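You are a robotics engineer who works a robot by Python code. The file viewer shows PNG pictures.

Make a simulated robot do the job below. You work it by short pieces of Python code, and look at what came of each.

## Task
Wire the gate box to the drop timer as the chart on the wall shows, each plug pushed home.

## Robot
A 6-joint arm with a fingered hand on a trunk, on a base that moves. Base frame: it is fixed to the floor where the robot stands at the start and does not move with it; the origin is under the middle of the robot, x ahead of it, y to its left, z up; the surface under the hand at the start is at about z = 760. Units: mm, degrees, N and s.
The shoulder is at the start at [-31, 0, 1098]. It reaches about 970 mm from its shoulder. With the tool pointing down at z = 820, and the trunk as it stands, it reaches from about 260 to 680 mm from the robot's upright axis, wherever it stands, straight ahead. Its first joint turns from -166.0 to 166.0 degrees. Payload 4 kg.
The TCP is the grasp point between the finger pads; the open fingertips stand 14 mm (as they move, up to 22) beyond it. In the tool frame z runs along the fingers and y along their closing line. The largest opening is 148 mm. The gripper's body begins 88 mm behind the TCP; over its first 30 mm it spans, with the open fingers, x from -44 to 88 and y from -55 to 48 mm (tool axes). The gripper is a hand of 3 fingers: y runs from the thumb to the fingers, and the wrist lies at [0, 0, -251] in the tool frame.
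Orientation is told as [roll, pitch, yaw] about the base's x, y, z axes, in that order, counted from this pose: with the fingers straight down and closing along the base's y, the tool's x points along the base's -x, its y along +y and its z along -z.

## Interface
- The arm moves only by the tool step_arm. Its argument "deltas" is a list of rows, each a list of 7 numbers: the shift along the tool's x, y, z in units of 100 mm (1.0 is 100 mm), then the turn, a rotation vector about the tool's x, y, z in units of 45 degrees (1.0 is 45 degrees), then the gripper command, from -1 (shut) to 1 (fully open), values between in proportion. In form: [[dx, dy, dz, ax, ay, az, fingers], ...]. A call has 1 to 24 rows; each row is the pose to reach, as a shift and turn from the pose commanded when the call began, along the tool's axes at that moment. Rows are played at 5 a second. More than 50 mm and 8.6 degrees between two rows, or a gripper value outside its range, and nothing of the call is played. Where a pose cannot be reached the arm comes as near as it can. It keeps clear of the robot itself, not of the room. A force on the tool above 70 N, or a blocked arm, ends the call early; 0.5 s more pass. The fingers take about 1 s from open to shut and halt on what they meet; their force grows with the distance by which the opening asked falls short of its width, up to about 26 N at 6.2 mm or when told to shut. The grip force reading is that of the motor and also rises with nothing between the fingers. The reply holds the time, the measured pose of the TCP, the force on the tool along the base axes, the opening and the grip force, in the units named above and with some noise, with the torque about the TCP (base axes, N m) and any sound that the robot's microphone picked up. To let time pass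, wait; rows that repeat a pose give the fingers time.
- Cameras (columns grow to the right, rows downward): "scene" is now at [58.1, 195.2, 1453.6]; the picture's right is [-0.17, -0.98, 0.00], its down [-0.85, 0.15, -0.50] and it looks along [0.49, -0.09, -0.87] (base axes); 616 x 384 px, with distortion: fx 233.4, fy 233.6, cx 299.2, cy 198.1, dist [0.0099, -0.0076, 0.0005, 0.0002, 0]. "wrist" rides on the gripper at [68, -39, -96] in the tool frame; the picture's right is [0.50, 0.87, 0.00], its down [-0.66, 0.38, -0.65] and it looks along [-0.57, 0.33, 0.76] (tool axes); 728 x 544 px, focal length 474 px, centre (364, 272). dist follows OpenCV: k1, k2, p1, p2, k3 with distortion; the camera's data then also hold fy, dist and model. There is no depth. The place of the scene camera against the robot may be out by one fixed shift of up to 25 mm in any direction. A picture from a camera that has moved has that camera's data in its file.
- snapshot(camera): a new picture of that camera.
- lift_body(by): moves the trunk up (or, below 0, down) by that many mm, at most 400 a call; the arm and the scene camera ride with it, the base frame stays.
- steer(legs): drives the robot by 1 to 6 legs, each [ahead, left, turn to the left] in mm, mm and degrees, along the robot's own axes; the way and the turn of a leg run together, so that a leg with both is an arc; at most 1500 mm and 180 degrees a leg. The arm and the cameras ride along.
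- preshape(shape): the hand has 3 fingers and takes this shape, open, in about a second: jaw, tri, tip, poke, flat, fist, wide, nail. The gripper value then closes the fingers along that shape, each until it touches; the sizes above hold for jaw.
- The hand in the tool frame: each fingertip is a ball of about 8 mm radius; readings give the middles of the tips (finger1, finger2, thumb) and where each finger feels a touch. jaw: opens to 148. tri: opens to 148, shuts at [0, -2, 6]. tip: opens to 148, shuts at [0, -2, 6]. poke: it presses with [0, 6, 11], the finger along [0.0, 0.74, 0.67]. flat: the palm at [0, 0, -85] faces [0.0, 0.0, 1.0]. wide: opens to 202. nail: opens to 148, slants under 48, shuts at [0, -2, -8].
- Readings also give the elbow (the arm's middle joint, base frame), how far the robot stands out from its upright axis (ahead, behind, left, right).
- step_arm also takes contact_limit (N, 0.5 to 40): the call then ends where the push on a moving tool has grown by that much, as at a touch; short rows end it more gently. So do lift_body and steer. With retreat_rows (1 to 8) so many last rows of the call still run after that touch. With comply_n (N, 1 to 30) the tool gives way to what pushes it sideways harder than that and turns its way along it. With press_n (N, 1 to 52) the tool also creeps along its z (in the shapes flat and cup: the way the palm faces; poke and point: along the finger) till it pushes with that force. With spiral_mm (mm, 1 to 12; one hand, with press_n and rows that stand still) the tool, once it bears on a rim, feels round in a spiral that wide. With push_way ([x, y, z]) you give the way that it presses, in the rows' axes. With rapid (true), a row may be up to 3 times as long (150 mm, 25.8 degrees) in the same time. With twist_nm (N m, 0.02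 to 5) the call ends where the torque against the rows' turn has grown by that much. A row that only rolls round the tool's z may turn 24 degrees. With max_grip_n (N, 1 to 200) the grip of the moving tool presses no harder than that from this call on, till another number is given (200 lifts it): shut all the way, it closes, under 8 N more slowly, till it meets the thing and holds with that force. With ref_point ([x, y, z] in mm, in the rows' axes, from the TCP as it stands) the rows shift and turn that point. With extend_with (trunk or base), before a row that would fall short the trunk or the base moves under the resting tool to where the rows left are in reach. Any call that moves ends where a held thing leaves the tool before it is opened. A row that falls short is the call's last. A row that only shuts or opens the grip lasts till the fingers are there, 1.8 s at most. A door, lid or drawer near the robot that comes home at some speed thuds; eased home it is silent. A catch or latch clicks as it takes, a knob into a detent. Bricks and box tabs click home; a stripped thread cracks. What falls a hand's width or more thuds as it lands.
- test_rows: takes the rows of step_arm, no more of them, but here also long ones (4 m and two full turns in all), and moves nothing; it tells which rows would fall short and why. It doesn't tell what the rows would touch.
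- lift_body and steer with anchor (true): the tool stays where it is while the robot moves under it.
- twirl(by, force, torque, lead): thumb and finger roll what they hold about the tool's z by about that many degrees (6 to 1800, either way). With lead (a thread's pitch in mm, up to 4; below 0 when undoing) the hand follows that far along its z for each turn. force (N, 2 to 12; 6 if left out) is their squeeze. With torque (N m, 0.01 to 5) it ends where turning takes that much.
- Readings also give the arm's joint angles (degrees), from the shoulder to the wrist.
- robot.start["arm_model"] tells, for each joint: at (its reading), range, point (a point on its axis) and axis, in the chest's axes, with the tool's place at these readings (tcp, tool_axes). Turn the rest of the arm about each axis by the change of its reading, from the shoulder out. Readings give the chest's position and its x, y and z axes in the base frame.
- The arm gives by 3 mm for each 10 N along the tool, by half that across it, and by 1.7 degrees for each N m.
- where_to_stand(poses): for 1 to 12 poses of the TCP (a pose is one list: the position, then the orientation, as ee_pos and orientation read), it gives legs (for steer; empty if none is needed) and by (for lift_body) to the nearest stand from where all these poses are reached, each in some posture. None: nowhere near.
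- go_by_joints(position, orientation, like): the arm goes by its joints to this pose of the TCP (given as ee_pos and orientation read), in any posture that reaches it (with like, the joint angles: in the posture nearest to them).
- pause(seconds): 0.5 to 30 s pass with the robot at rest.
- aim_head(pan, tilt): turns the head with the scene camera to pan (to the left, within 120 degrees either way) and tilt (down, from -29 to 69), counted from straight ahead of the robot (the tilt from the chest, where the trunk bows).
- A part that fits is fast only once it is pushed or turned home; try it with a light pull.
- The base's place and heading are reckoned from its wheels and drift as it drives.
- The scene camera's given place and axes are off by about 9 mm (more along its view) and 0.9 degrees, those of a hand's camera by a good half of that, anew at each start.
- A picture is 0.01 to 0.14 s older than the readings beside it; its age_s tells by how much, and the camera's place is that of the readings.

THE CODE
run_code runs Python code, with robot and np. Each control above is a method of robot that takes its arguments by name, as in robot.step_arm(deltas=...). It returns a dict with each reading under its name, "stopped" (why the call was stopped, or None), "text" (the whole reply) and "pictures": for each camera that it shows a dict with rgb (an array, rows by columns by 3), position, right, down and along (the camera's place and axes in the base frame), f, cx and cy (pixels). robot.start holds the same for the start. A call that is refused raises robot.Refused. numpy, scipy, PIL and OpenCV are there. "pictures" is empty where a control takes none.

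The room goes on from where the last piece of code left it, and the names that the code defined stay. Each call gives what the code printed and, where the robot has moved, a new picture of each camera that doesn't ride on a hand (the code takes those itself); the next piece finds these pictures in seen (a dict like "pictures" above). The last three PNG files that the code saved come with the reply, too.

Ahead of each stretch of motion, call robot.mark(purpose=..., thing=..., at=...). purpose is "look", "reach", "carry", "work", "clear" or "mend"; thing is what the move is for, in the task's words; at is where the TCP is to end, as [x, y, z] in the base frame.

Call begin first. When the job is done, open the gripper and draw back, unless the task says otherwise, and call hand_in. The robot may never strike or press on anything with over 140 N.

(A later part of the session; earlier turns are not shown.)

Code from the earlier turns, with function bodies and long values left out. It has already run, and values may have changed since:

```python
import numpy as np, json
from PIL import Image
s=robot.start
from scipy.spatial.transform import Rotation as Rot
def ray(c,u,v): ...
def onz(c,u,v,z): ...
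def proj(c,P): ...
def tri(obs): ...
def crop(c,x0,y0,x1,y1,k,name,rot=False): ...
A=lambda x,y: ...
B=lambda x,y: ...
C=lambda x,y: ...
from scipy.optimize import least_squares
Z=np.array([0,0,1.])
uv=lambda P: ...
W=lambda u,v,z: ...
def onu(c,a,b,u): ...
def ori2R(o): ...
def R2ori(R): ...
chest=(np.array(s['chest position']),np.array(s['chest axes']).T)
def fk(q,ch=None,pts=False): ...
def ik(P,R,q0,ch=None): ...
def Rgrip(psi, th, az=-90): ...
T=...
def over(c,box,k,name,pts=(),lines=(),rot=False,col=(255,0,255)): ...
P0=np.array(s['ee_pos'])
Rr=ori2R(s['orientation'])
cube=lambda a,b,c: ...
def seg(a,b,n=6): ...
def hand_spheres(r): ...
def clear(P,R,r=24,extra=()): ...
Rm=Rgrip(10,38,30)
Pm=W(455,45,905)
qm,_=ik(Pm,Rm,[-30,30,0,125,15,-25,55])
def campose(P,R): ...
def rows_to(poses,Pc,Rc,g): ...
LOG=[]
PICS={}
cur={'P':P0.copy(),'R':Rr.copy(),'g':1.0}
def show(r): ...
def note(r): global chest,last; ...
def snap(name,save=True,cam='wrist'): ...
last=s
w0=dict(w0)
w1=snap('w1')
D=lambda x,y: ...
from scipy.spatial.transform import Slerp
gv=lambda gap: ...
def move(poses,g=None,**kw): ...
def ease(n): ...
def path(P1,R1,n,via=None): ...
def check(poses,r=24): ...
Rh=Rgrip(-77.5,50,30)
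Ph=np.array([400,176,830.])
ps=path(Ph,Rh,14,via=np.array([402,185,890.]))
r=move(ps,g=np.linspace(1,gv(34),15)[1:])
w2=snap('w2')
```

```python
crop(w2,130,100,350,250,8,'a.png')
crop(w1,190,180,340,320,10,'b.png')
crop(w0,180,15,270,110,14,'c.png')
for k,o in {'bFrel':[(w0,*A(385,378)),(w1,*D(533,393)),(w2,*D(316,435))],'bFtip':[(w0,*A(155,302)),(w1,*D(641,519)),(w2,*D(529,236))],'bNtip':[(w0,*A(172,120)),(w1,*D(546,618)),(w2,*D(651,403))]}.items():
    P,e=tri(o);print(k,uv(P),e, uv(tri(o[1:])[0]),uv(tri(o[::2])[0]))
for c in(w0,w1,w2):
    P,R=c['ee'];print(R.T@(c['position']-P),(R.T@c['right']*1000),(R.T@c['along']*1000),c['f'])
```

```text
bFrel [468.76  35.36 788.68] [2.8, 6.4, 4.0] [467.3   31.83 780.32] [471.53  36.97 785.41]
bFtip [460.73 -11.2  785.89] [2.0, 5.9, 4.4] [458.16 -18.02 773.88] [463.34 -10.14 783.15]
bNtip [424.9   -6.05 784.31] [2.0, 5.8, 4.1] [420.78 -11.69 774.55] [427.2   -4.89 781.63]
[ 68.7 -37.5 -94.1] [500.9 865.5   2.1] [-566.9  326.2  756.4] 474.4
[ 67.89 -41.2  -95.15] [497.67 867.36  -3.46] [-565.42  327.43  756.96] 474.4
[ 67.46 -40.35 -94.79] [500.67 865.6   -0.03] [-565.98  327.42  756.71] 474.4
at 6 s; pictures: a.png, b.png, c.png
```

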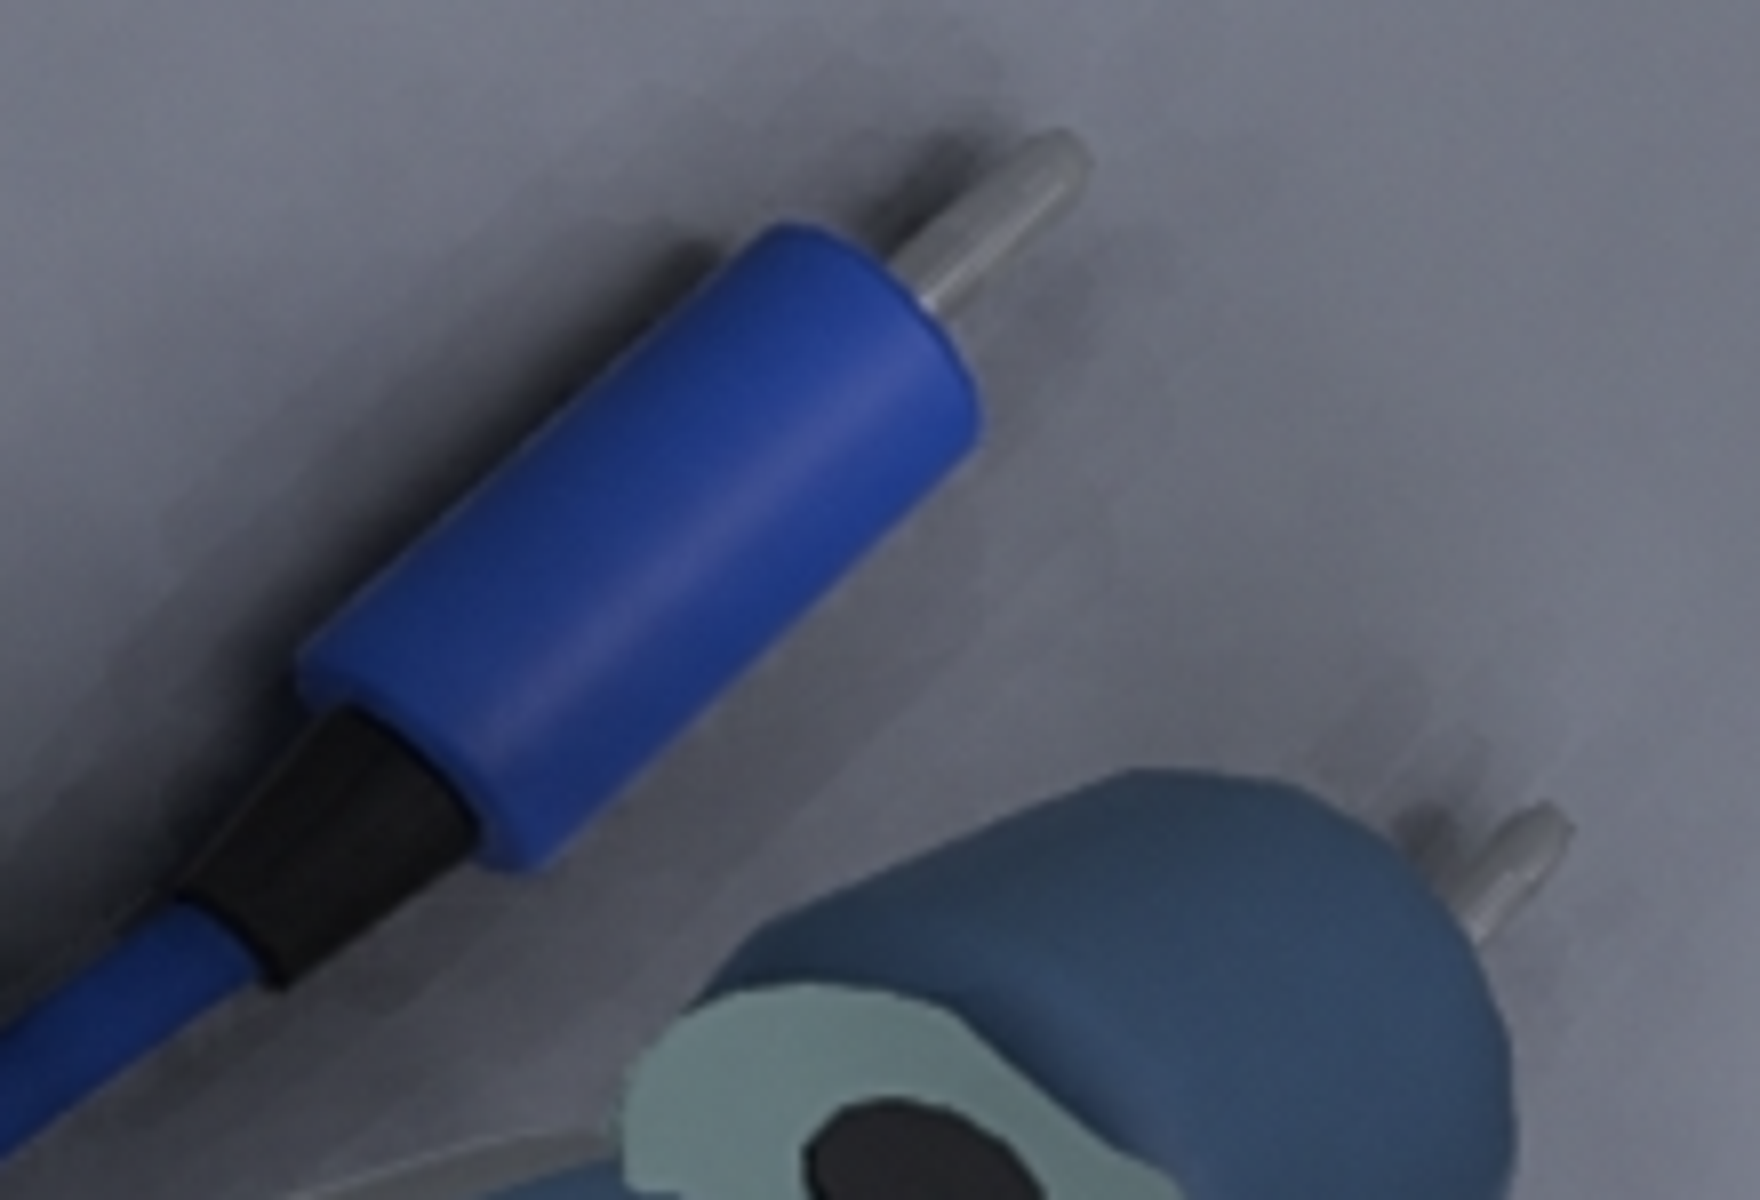

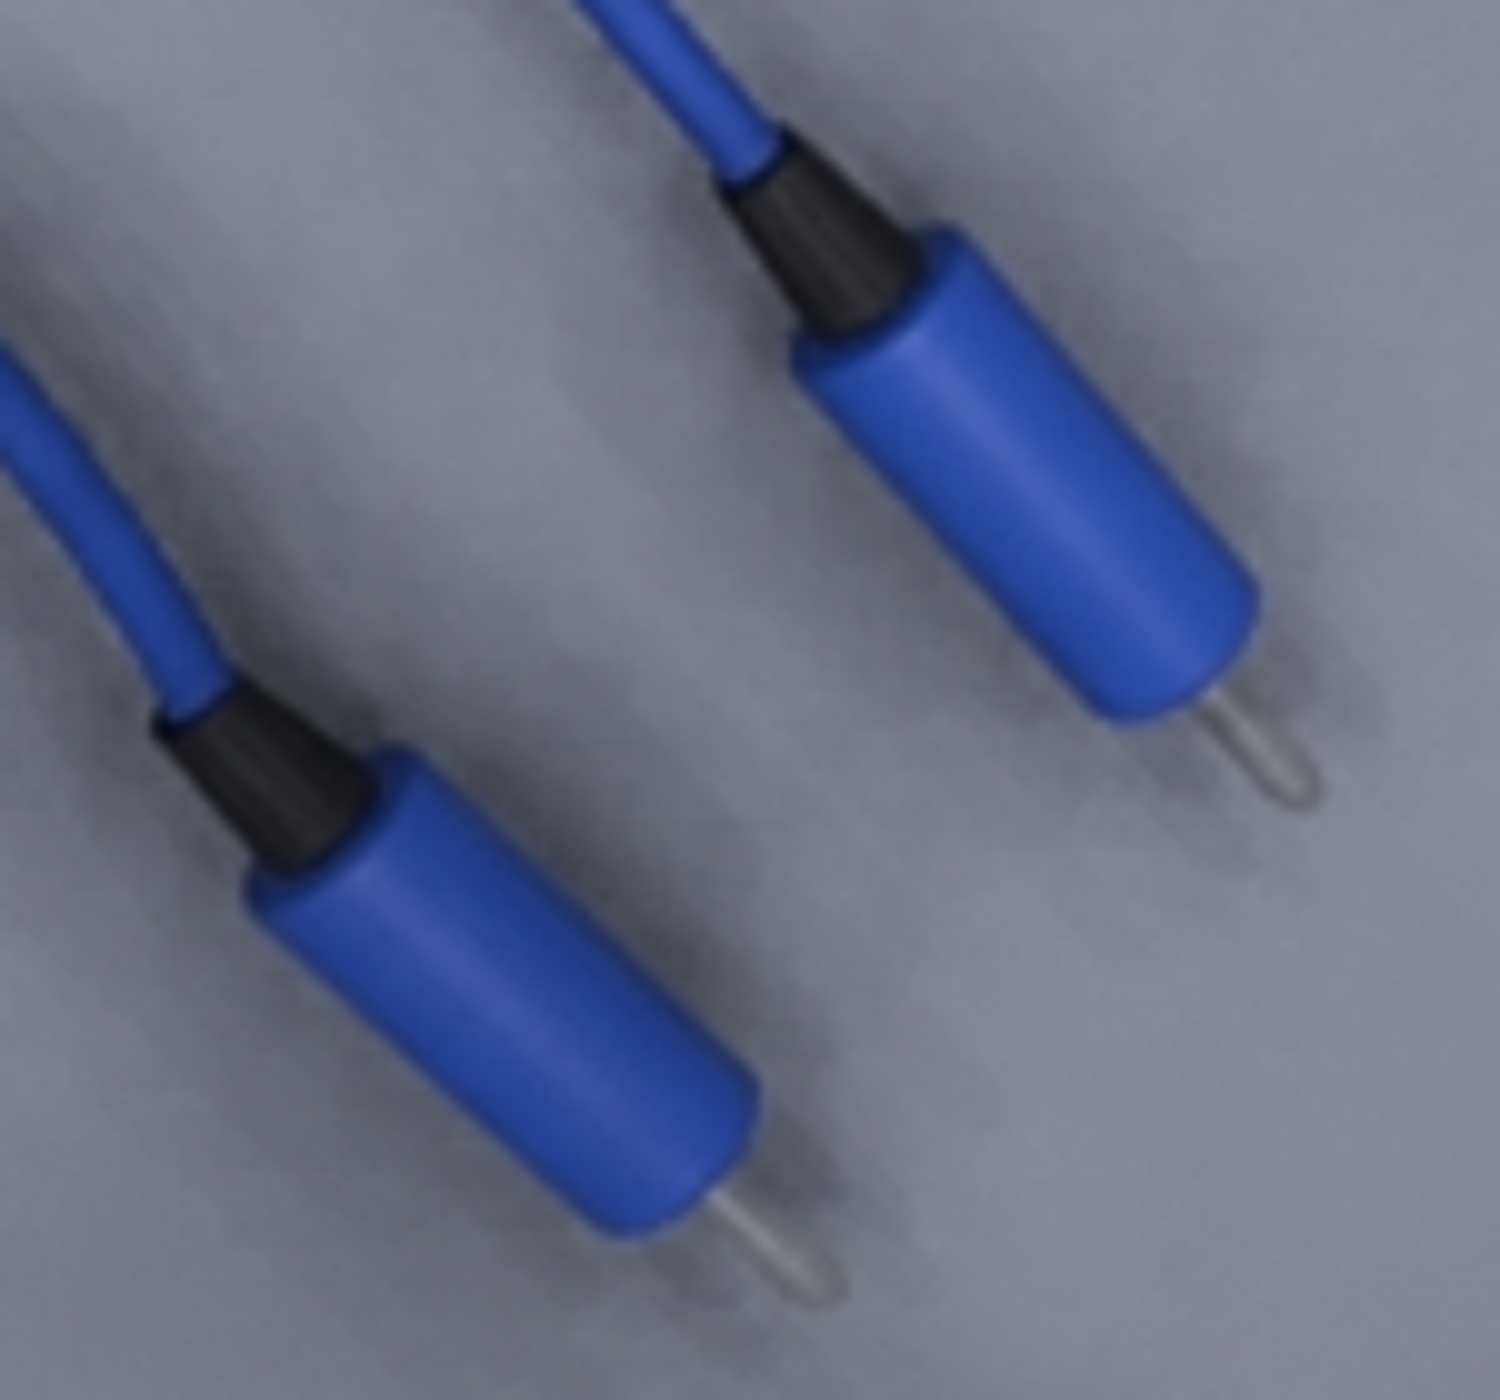

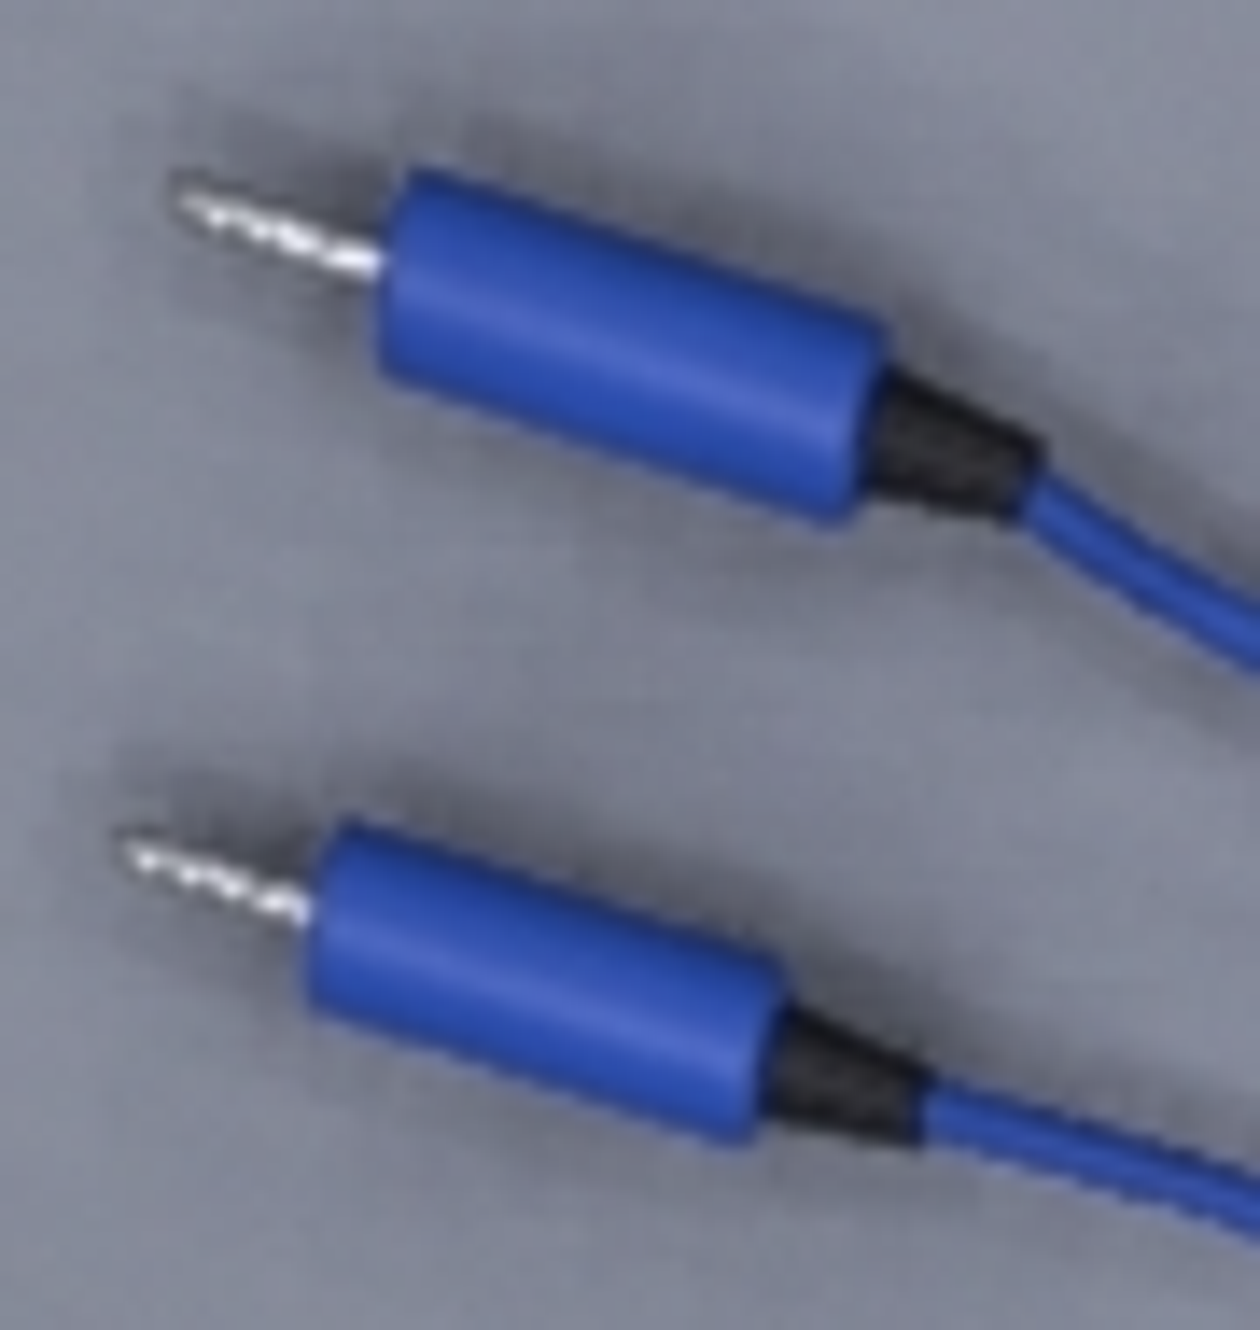

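```python
for i in range(6):
    r=robot.snapshot(camera='wrist');c=r['pictures']['wrist'];print(c['position'],c['along']*1000,c['right']*1000,[k for k in r if k not in('pictures',)], r['text'])
print(w2['position'],w2['ee'][0],cur['P'])
for c,L in zip((w0,w1,w2),(s,LOG[0],LOG[1])):
    P,R=c['ee'];print(c['position']-(P+R@[68,-39,-96]), fk(L['joint angles'],(np.array(L['chest position']),np.array(L['chest axes']).T))[0]-P, L['robot x, y, heading'])
print([m for m in dir(robot) if not m.startswith('_')])
crop(w0,20,130,300,330,6,'a.png');crop(w1,380,0,728,380,4,'b.png')
```

```text
[455.9 238.3 920.5] [-473.5 -484.9 -735.4] [-364.7 -652.   664.7] ['stopped', 'text', 'taken'] taken
[455.9 238.3 920.5] [-473.5 -484.9 -735.4] [-364.7 -652.   664.7] ['stopped', 'text', 'taken'] taken
[455.9 238.3 920.5] [-473.5 -484.9 -735.4] [-364.7 -652.   664.7] ['stopped', 'text', 'taken'] taken
[455.9 238.3 920.5] [-473.5 -484.9 -735.4] [-364.7 -652.   664.7] ['stopped', 'text', 'taken'] taken
[455.9 238.3 920.5] [-473.5 -484.9 -735.4] [-364.7 -652.   664.7] ['stopped', 'text', 'taken'] taken
[455.9 238.3 920.5] [-473.5 -484.9 -735.4] [-364.7 -652.   664.7] ['stopped', 'text', 'taken'] taken
[455.9 238.3 920.5] [399.2 176.4 830.4] [400. 176. 830.]
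[-0.7  1.5 -1.9] [-1.79 -0.25  0.32] [-2.1, 0.6, 0.2]
[-0.74  1.75 -1.41] [-1.35  0.55  0.07] [-2.1, 0.6, 0.2]
[ 0.92  0.01 -1.65] [-0.97 -1.83 -0.65] [-2.1, 0.6, 0.2]
['Refused', 'start']
at 6 s; pictures: a.png, b.png
```

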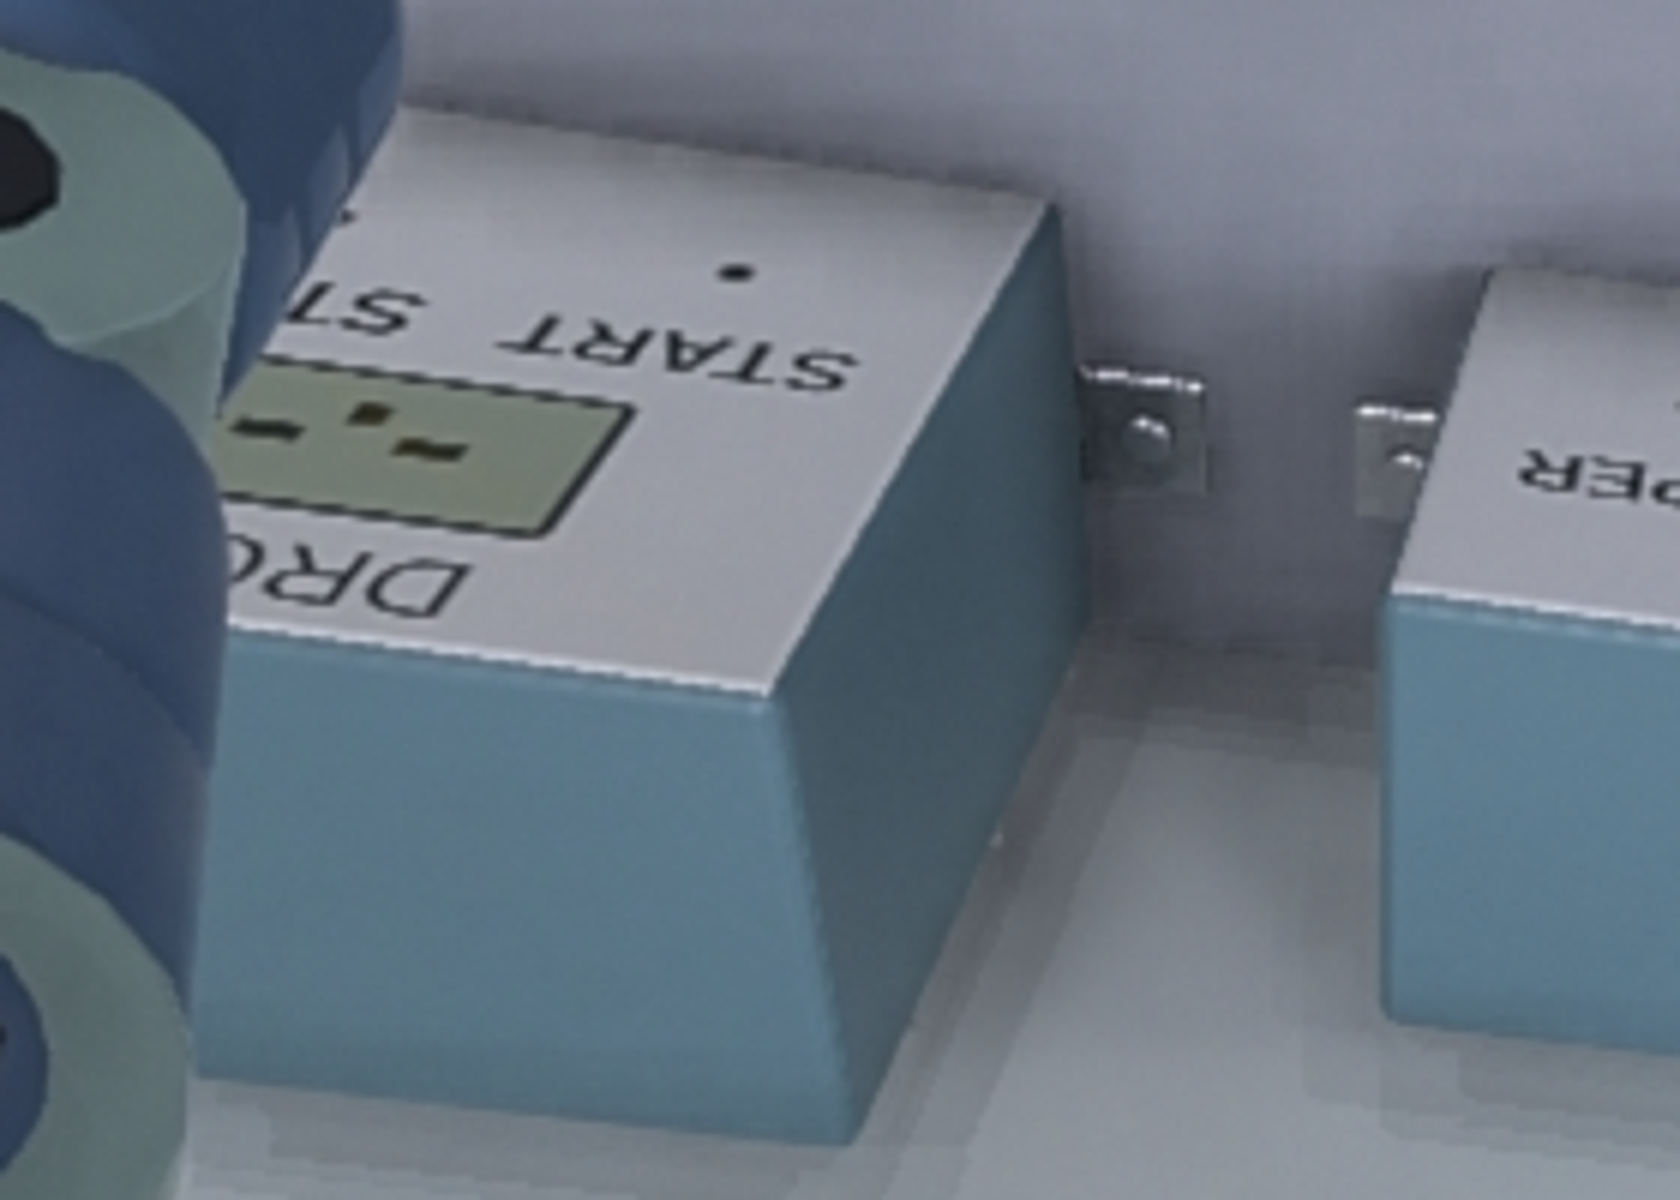

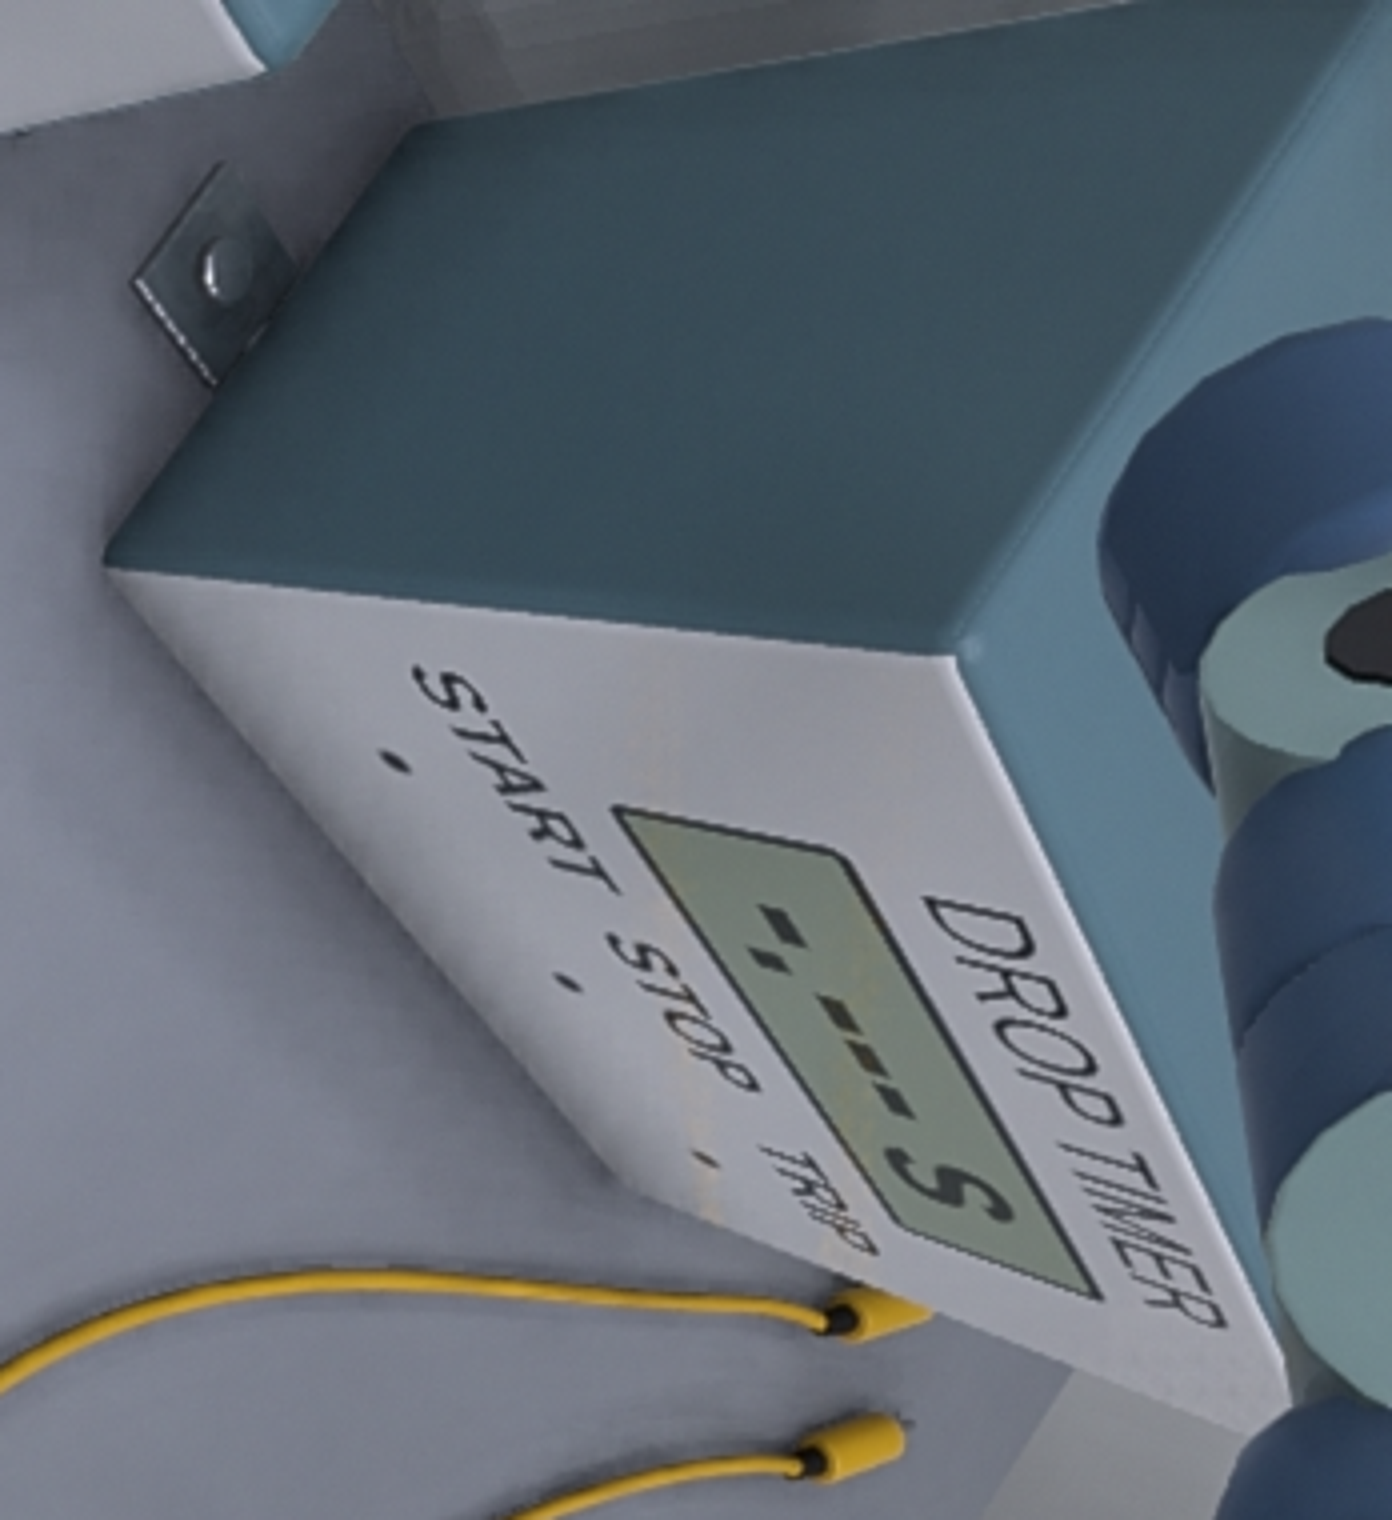

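```python
def cf(x0,y0,k): return lambda x,y:(x0+(x+.5)/k-.5,y0+(y+.5)/k-.5)
a=cf(20,130,6);b=cf(380,0,4);c0=cf(180,15,14);c1=cf(190,180,10);c2=cf(130,100,8)
OBS=[]
def ob(v,**k):
    for n,p in k.items(): OBS.append((v,n,np.array(p,float)))
ob('w0',start=a(735,272),tTL=a(765,695),tBL=a(1048,203),dBL=a(633,405),dTL=a(541,537),dot=a(370,413),dash1=a(430,449),dash2=a(266,429),screw=a(1147,438),gBR=a(1490,270),gTR=a(1392,595),
   upper=A(609,790),lower=A(853,824),clamp=A(1093,857),gTL=A(1276,1020),gBL=A(1217,802),
   bNt=c0(170,195),bNr=c0(1025,487),bFt=c0(115,845),bFr=c0(928,1112))
ob('w1',start=b(395,762),stop=b(569,983),trip=b(706,1160),tTL=b(953,658),tBL=b(110,571),dBL=b(616,808),dTL=b(842,853),dBR=b(903,1228),dTR=b(1100,1298),dash1=b(781,928),dot=b(771,962),dash2=b(840,1015),screw=b(228,270),gTR=b(262,73),gBR=D(655,87),
   bFt=c1(1310,803),bFr=c1(752,160),bNt=c1(835,1300),bNr=c1(197,706))
ob('w2',bFt=c2(1078,143),bFr=c2(225,942),bNt=c2(1562,815))
PANEL_T=['start','stop','trip','tTL','tBL','dBL','dTL','dBR','dTR','dot','dash1','dash2'];PANEL_G=['gBR','gTR','upper','lower','clamp','gTL','gBL']
SAME=[('start','stop'),('stop','trip'),('upper','lower'),('lower','clamp'),('dBL','dBR'),('dTL','dTR'),('dash1','dash2'),('gTR','gTL'),('upper','start')]
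VERT=[('tTL','tBL'),('gTR','gBR'),('gTL','gBL'),('dBL','dTL'),('dBR','dTR')]
ONT={'tBL':(0.5,1),'gBR':(0.5,1),'gBL':(0.5,1),'bNt':(6,.7),'bFt':(6,.7),'bNr':(6,.7),'bFr':(6,.7),'screw':(3,1)}
RC=np.array([[.5,.8660,0],[0,0,0],[-.5665,.3271,.7564]]);RC[1]=np.cross(RC[2],RC[0]);RC=Rot.from_matrix(RC.T).as_matrix();PC=np.array([68.,-39.2,-95.5])
def corr(c,x,dv=None,src='given'):
    if src=='given': Rc=Rot.from_matrix(np.c_[c['right'],c['down'],c['along']]).as_matrix();p=np.array(c['position'],float)
    else: Rc=c['ee'][1]@RC;p=c['ee'][0]+c['ee'][1]@PC
    p=p+Rc@x[:3];Rc=Rc@Rot.from_rotvec(np.radians(x[3:6])).as_matrix()
    if dv is not None: p=p+dv[:3];Rc=Rot.from_rotvec(np.radians(dv[3:])).as_matrix()@Rc
    return dict(c,position=p,right=Rc[:,0],down=Rc[:,1],along=Rc[:,2],f=c['f']*(1+x[6]/100))
def BA(src='given',sp=.7,sr=.12,zt=(760,10),sf=.5,verbose=True):
    names=sorted({o[1] for o in OBS});views=sorted({o[0] for o in OBS})
    X0=[]
    for n in names:
        v,_,p=[o for o in OBS if o[1]==n][-1]
        X0.append(onu(PICS[v],*p,560) if n in PANEL_T+PANEL_G else onz(PICS[v],*p,766))
    x0=np.r_[np.zeros(7),760,21,560,560,np.zeros(6*len(views)),np.ravel(X0)]
    def un(x):
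        dv=x[11:11+6*len(views)].reshape(-1,6);return x[:7],x[7:11],dict(zip(views,dv)),dict(zip(names,x[11+6*len(views):].reshape(-1,3)))
    def f(x):
        e,(z,ps,ut,ug),dv,X=un(x);cs={v:corr(PICS[v],e,dv[v],src) for v in views}
        n=np.array([np.cos(np.radians(ps)),np.sin(np.radians(ps)),0]);l=np.cross(Z,n)
        r=[(proj(cs[v],X[k])-p)/.5 for v,k,p in OBS]
        r+=[e[:3]/4,e[3:6]/.5,[e[6]/sf],[(z-zt[0])/zt[1]],[(ut-ug)/2]]+[np.r_[d[:3]/sp,d[3:]/sr] for d in dv.values()]
        r+=[[(X[k]@n-ut)/.2 for k in PANEL_T if k in X],[(X[k]@n-ug)/.2 for k in PANEL_G if k in X],[(X[p][2]-X[q][2])/.2 for p,q in SAME if p in X and q in X],[(X[p]-X[q])@l/.3 for p,q in VERT],[(X[k][2]-z-h)/sg for k,(h,sg) in ONT.items() if k in X]]
        return np.concatenate(r)
    r=least_squares(f,x0,loss='soft_l1',f_scale=2.);e,g,dv,X=un(r.x)
    sd=np.sqrt(np.diag(np.linalg.pinv(r.jac.T@r.jac)))
    if verbose:
        print(src,'cost',round(r.cost,1),'ext',e,'+-',sd[:7],'\n table,psi,ut,ug',g,'+-',sd[7:11]);print(' ',{k:np.round(v,2).tolist() for k,v in dv.items()})
        print(' ',{k:uv(v).round(1).tolist() for k,v in X.items()})
        res=r.fun[:2*len(OBS)].reshape(-1,2)*.5;print('  worst',[(OBS[i][:2],res[i].round(1).tolist()) for i in np.argsort(-np.linalg.norm(res,axis=1))[:4]])
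    return e,g,dv,X
for src in('given','ee'): out=BA(src)
```

```text
given cost 18.7 ext [ 0.25 -7.71 -0.93 -0.12 -0.54 -0.01  0.07] +- [1.22 1.01 1.97 0.19 0.21 0.31 0.44] 
 table,psi,ut,ug [760.99  20.69 551.76 552.93] +- [2.17 0.41 0.92 1.01]
  {'w0': [-0.1, -0.42, 0.04, 0.06, 0.02, -0.2], 'w1': [0.56, 0.18, 0.01, -0.03, 0.04, 0.2], 'w2': [-0.44, 0.22, -0.05, 0.02, 0.03, -0.03]}
  {'bFr': [471.5, 29.3, 767.0], 'bFt': [462.8, -21.1, 766.5], 'bNr': [432.4, 35.5, 767.0], 'bNt': [424.1, -14.6, 766.7], 'clamp': [554.1, 208.3, 796.6], 'dBL': [551.4, -63.4, 837.0], 'dBR': [550.7, -181.0, 837.1], 'dTL': [551.4, -63.4, 869.9], 'dTR': [550.8, -180.9, 869.8], 'dash1': [551.2, -85.1, 853.1], 'dash2': [551.2, -107.1, 853.2], 'dot': [551.2, -96.0, 846.9], 'gBL': [554.3, 245.5, 761.6], 'gBR': [553.3, 49.5, 762.7], 'gTL': [554.2, 245.6, 854.6], 'gTR': [553.2, 49.5, 854.6], 'lower': [553.7, 147.7, 796.6], 'screw': [596.1, -9.9, 763.5], 'start': [551.4, -63.1, 796.6], 'stop': [551.1, -123.7, 796.6], 'tBL': [551.6, -24.1, 762.6], 'tTL': [551.8, -24.0, 896.5], 'trip': [550.8, -183.9, 796.6], 'upper': [553.4, 87.6, 796.6]}
  worst [(('w0', 'gTR'), [-0.4, -1.6]), (('w0', 'dBL'), [-0.2, 0.6]), (('w0', 'gTL'), [-0.4, 0.4]), (('w0', 'tTL'), [0.3, -0.4])]
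ee cost 14.8 ext [-0.23 -8.2  -0.32 -0.04 -0.55  0.07  0.12] +- [1.21 1.01 1.95 0.19 0.21 0.31 0.44] 
 table,psi,ut,ug [761.    20.62 551.66 552.73] +- [2.15 0.41 0.89 0.98]
  {'w0': [0.0, -0.15, -0.03, 0.04, -0.0, -0.07], 'w1': [0.16, 0.2, 0.18, 0.01, 0.03, 0.07], 'w2': [-0.17, -0.04, -0.15, 0.01, 0.01, -0.01]}
  {'bFr': [471.2, 28.2, 767.1], 'bFt': [462.5, -22.2, 766.5], 'bNr': [432.2, 34.3, 767.1], 'bNt': [423.8, -15.7, 766.8], 'clamp': [554.1, 207.2, 796.4], 'dBL': [551.2, -64.6, 836.8], 'dBR': [550.4, -181.7, 836.9], 'dTL': [551.3, -64.6, 869.7], 'dTR': [550.5, -181.6, 869.6], 'dash1': [551.0, -86.2, 852.9], 'dash2': [551.0, -108.2, 852.9], 'dot': [551.0, -97.1, 846.6], 'gBL': [554.4, 244.4, 761.5], 'gBR': [553.2, 48.4, 762.4], 'gTL': [554.3, 244.5, 854.5], 'gTR': [553.1, 48.3, 854.6], 'lower': [553.7, 146.6, 796.4], 'screw': [595.7, -10.8, 763.5], 'start': [551.2, -64.2, 796.4], 'stop': [550.9, -124.7, 796.4], 'tBL': [551.5, -25.3, 762.3], 'tTL': [551.6, -25.2, 896.4], 'trip': [550.5, -184.7, 796.4], 'upper': [553.3, 86.4, 796.4]}
  worst [(('w0', 'gTR'), [-0.3, -1.6]), (('w0', 'dBL'), [-0.2, 0.6]), (('w0', 'tTL'), [0.4, -0.4]), (('w0', 'gTL'), [-0.3, 0.4])]
at 6 s; pictures: none, as the robot has not moved
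```

```python
EXT,G,DV,X=BA('ee',verbose=False)
cc=lambda n:corr(PICS[n],EXT,DV.get(n),'ee')
def circ(C,ax,r,n=24):
    ax=ax/np.linalg.norm(ax);a=np.cross(ax,[0.1,0.2,1]);a/=np.linalg.norm(a);b=np.cross(ax,a)
    return [C+r*(a*np.cos(t)+b*np.sin(t)) for t in np.linspace(0,2*np.pi,n+1)]
PL=dict(pin=13.5,body=28.,rel=10.,R=6.2,rp=1.75)
def plug_lines(tip,d,c,PL=PL):
    L=[];f=tip-d*PL['pin'];b=f-d*PL['body'];e=b-d*PL['rel']
    n=np.cross(d,f-c['position']);n/=np.linalg.norm(n)
    for p,q,r1,r2 in((tip,f,PL['rp'],PL['rp']),(f,b,PL['R'],PL['R']),(b,e,3.8,2.6)):
        L+=[circ(p,d,r1),circ(q,d,r2),[p+n*r1,q+n*r2],[p-n*r1,q-n*r2]]
    return L
def tip_lines(c,r=8):
    P,R=c['ee'];return [circ(P+R@t,P+R@t-c['position'],r) for t in c['tips']]
c=cc('w2');L=tip_lines(c)
for k in('bF','bN'):
    d=X[k+'t']-X[k+'r'];print(k,np.linalg.norm(d),np.degrees(np.arctan2(d[1],d[0])));d/=np.linalg.norm(d);L+=plug_lines(X[k+'t'],d,c)
over(c,(120,100,560,440),4,'a.png',[],L)
over(c,(130,100,350,250),8,'b.png',[],L)
```

```text
bF 51.14499402296553 -78.84819260592627
bN 50.676477250019325 -78.51743698417852
at 6 s; pictures: a.png, b.png
```

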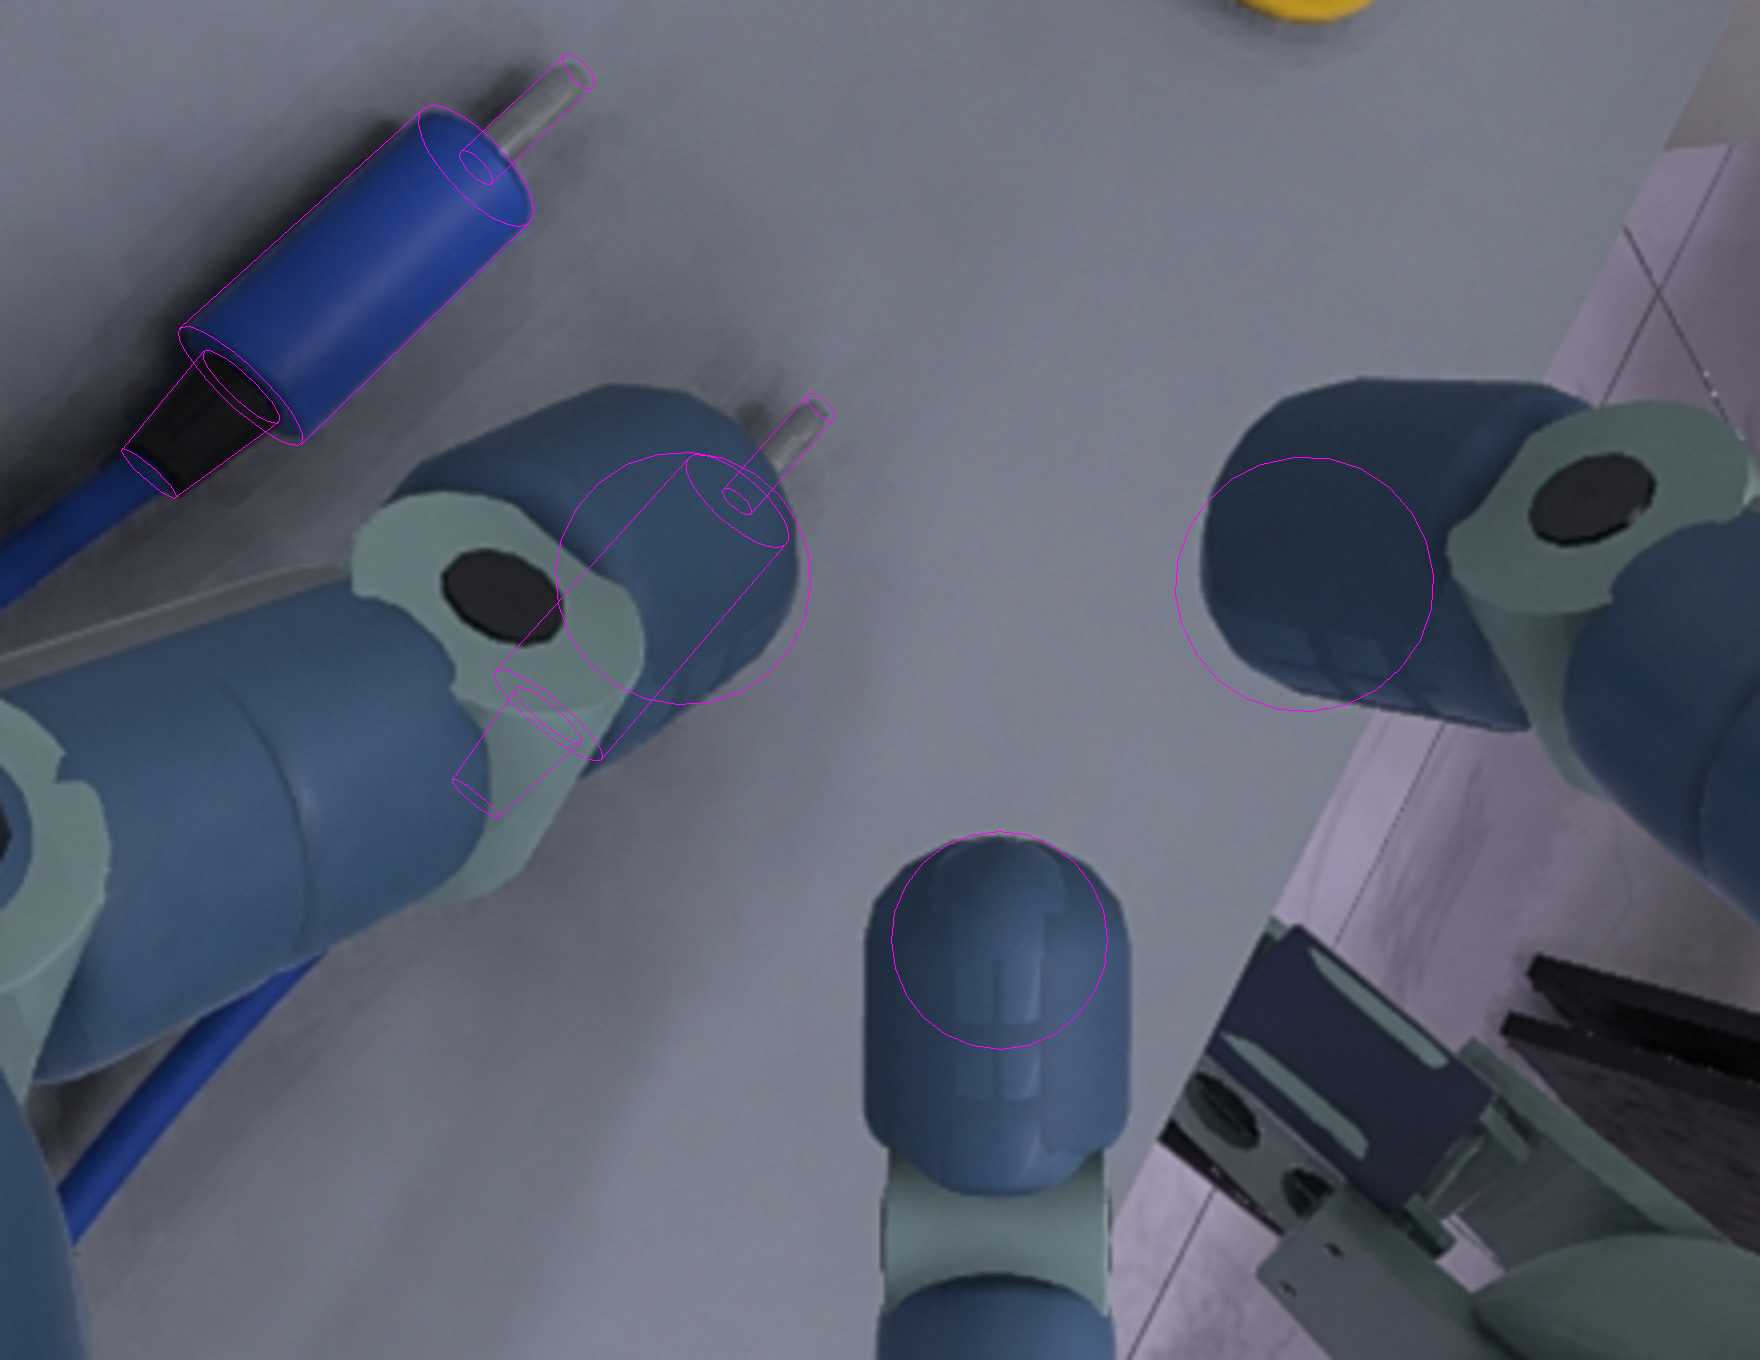

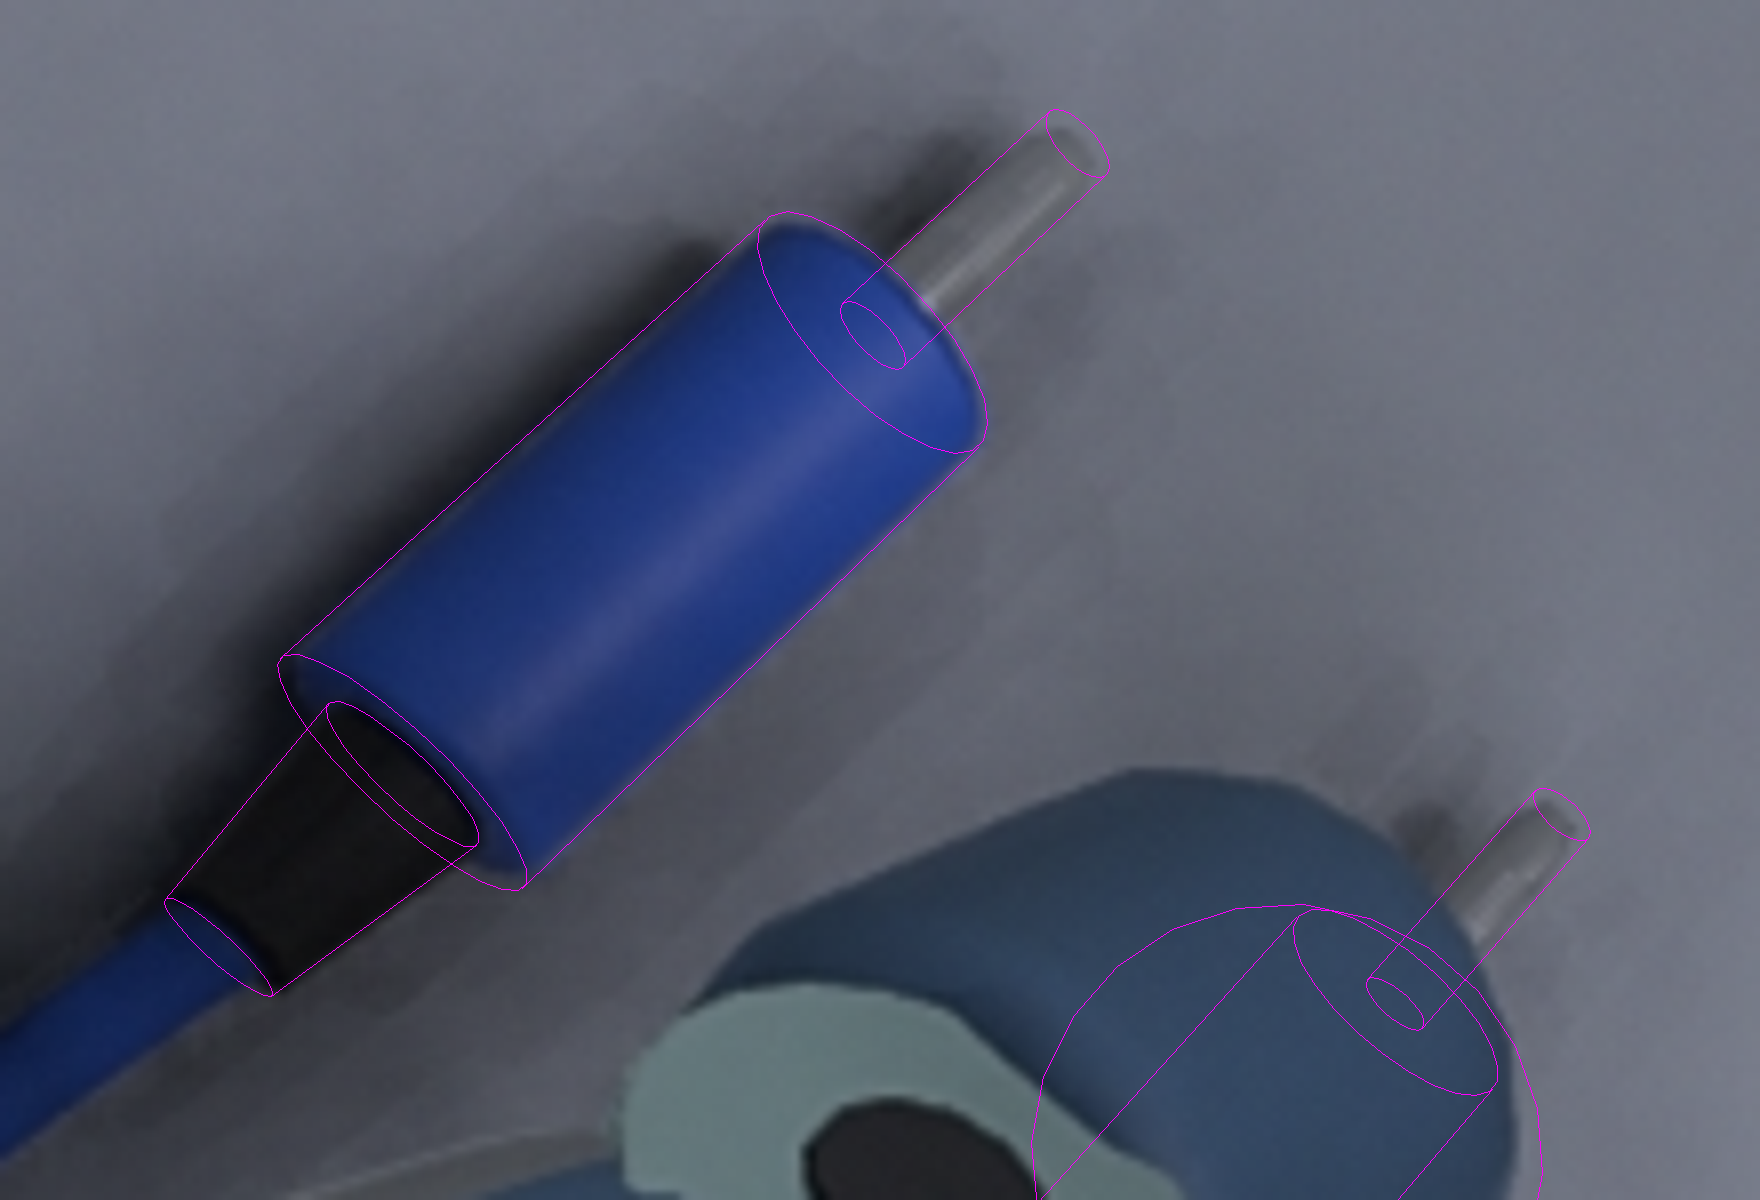

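```python
PL.update(R=6.0,body=27.5,pin=13.7)
E_T=np.array([np.cos(np.pi/6),.5,0]);ZT=761.
BOX={'gate':([553,47,760],[642,246,856]),'timer':([551,-225,760],[642,-24,897]),'wall':([643,-900,0],[700,900,2500]),'ring':([475,340,940],[650,460,975]),'post':([605,390,760],[650,440,1500])}
MID=-8.25*E_T+np.array([0,0,4.5])
def grasp_pose(tip,d,th=50,back=21.,h=8.):
    psi=np.degrees(np.arctan2(d[1],d[0]));R=Rgrip(psi,th,30);dh=np.array([d[0],d[1],0]);dh/=np.linalg.norm(dh)
    M=tip-dh*(PL['pin']+back);M[2]=ZT+h
    return M-R@MID,R
d=X['bNt']-X['bNr'];Pg,Rg=grasp_pose(X['bNt'],d);print(Pg,uv(Pg))
robot.mark(purpose='reach',thing='blue lead, near plug',at=[float(x) for x in Pg])
ps=path(Pg+Z*17,Rg,5);check(ps,20)
r=move(ps,g=gv(30))
w3=snap('w3',save=False);c=cc('w3')
L=tip_lines(c)
for k in('bF','bN'):
    d=X[k+'t']-X[k+'r'];d/=np.linalg.norm(d);L+=plug_lines(X[k+'t'],d,c)
over(c,(0,0,728,544),2,'a.png',[],L)
P,R=c['ee'];print([uv(P+R@t) for t in c['tips']])
```

```text
[394.75 169.46 778.21] [429.26  16.74 778.21]
clear {'gate': 40, 'timer': 74, 'wall': 111, 'ring': 68, 'post': 166, 'table': 14} step [8.9 0.3] q min [-42.09  50.33   0.    93.98 129.01 -71.23  36.93] max [-41.49  53.68   0.    94.57 129.55 -69.48  39.3 ]
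t 7.0 stop None | uvz [427.98  17.17 794.9 ] ori [31.2, 41.5, 143.7] F [-0.63  0.03 -0.2 ] M [-0.01 -0.03 -0.01] gap 30.5 ff 0.1
   tips [[19.6, 11.9, 6.6], [-19.9, 11.3, 6.1], [-0.3, -23.4, 5.5]] q [-41.6, 53.6, 0.0, 94.3, 129.0, -69.4, 39.3] chest [-61.3, -0.9, 1102.9]
   >> joints allow a turn about the tool's z of: [130.0, -210.0]
[array([424.28,  -2.24, 808.28]), array([408.91,  23.13, 782.19]), array([448.33,  17.25, 782.1 ])]
at 7 s; pictures: scene, a.png
```

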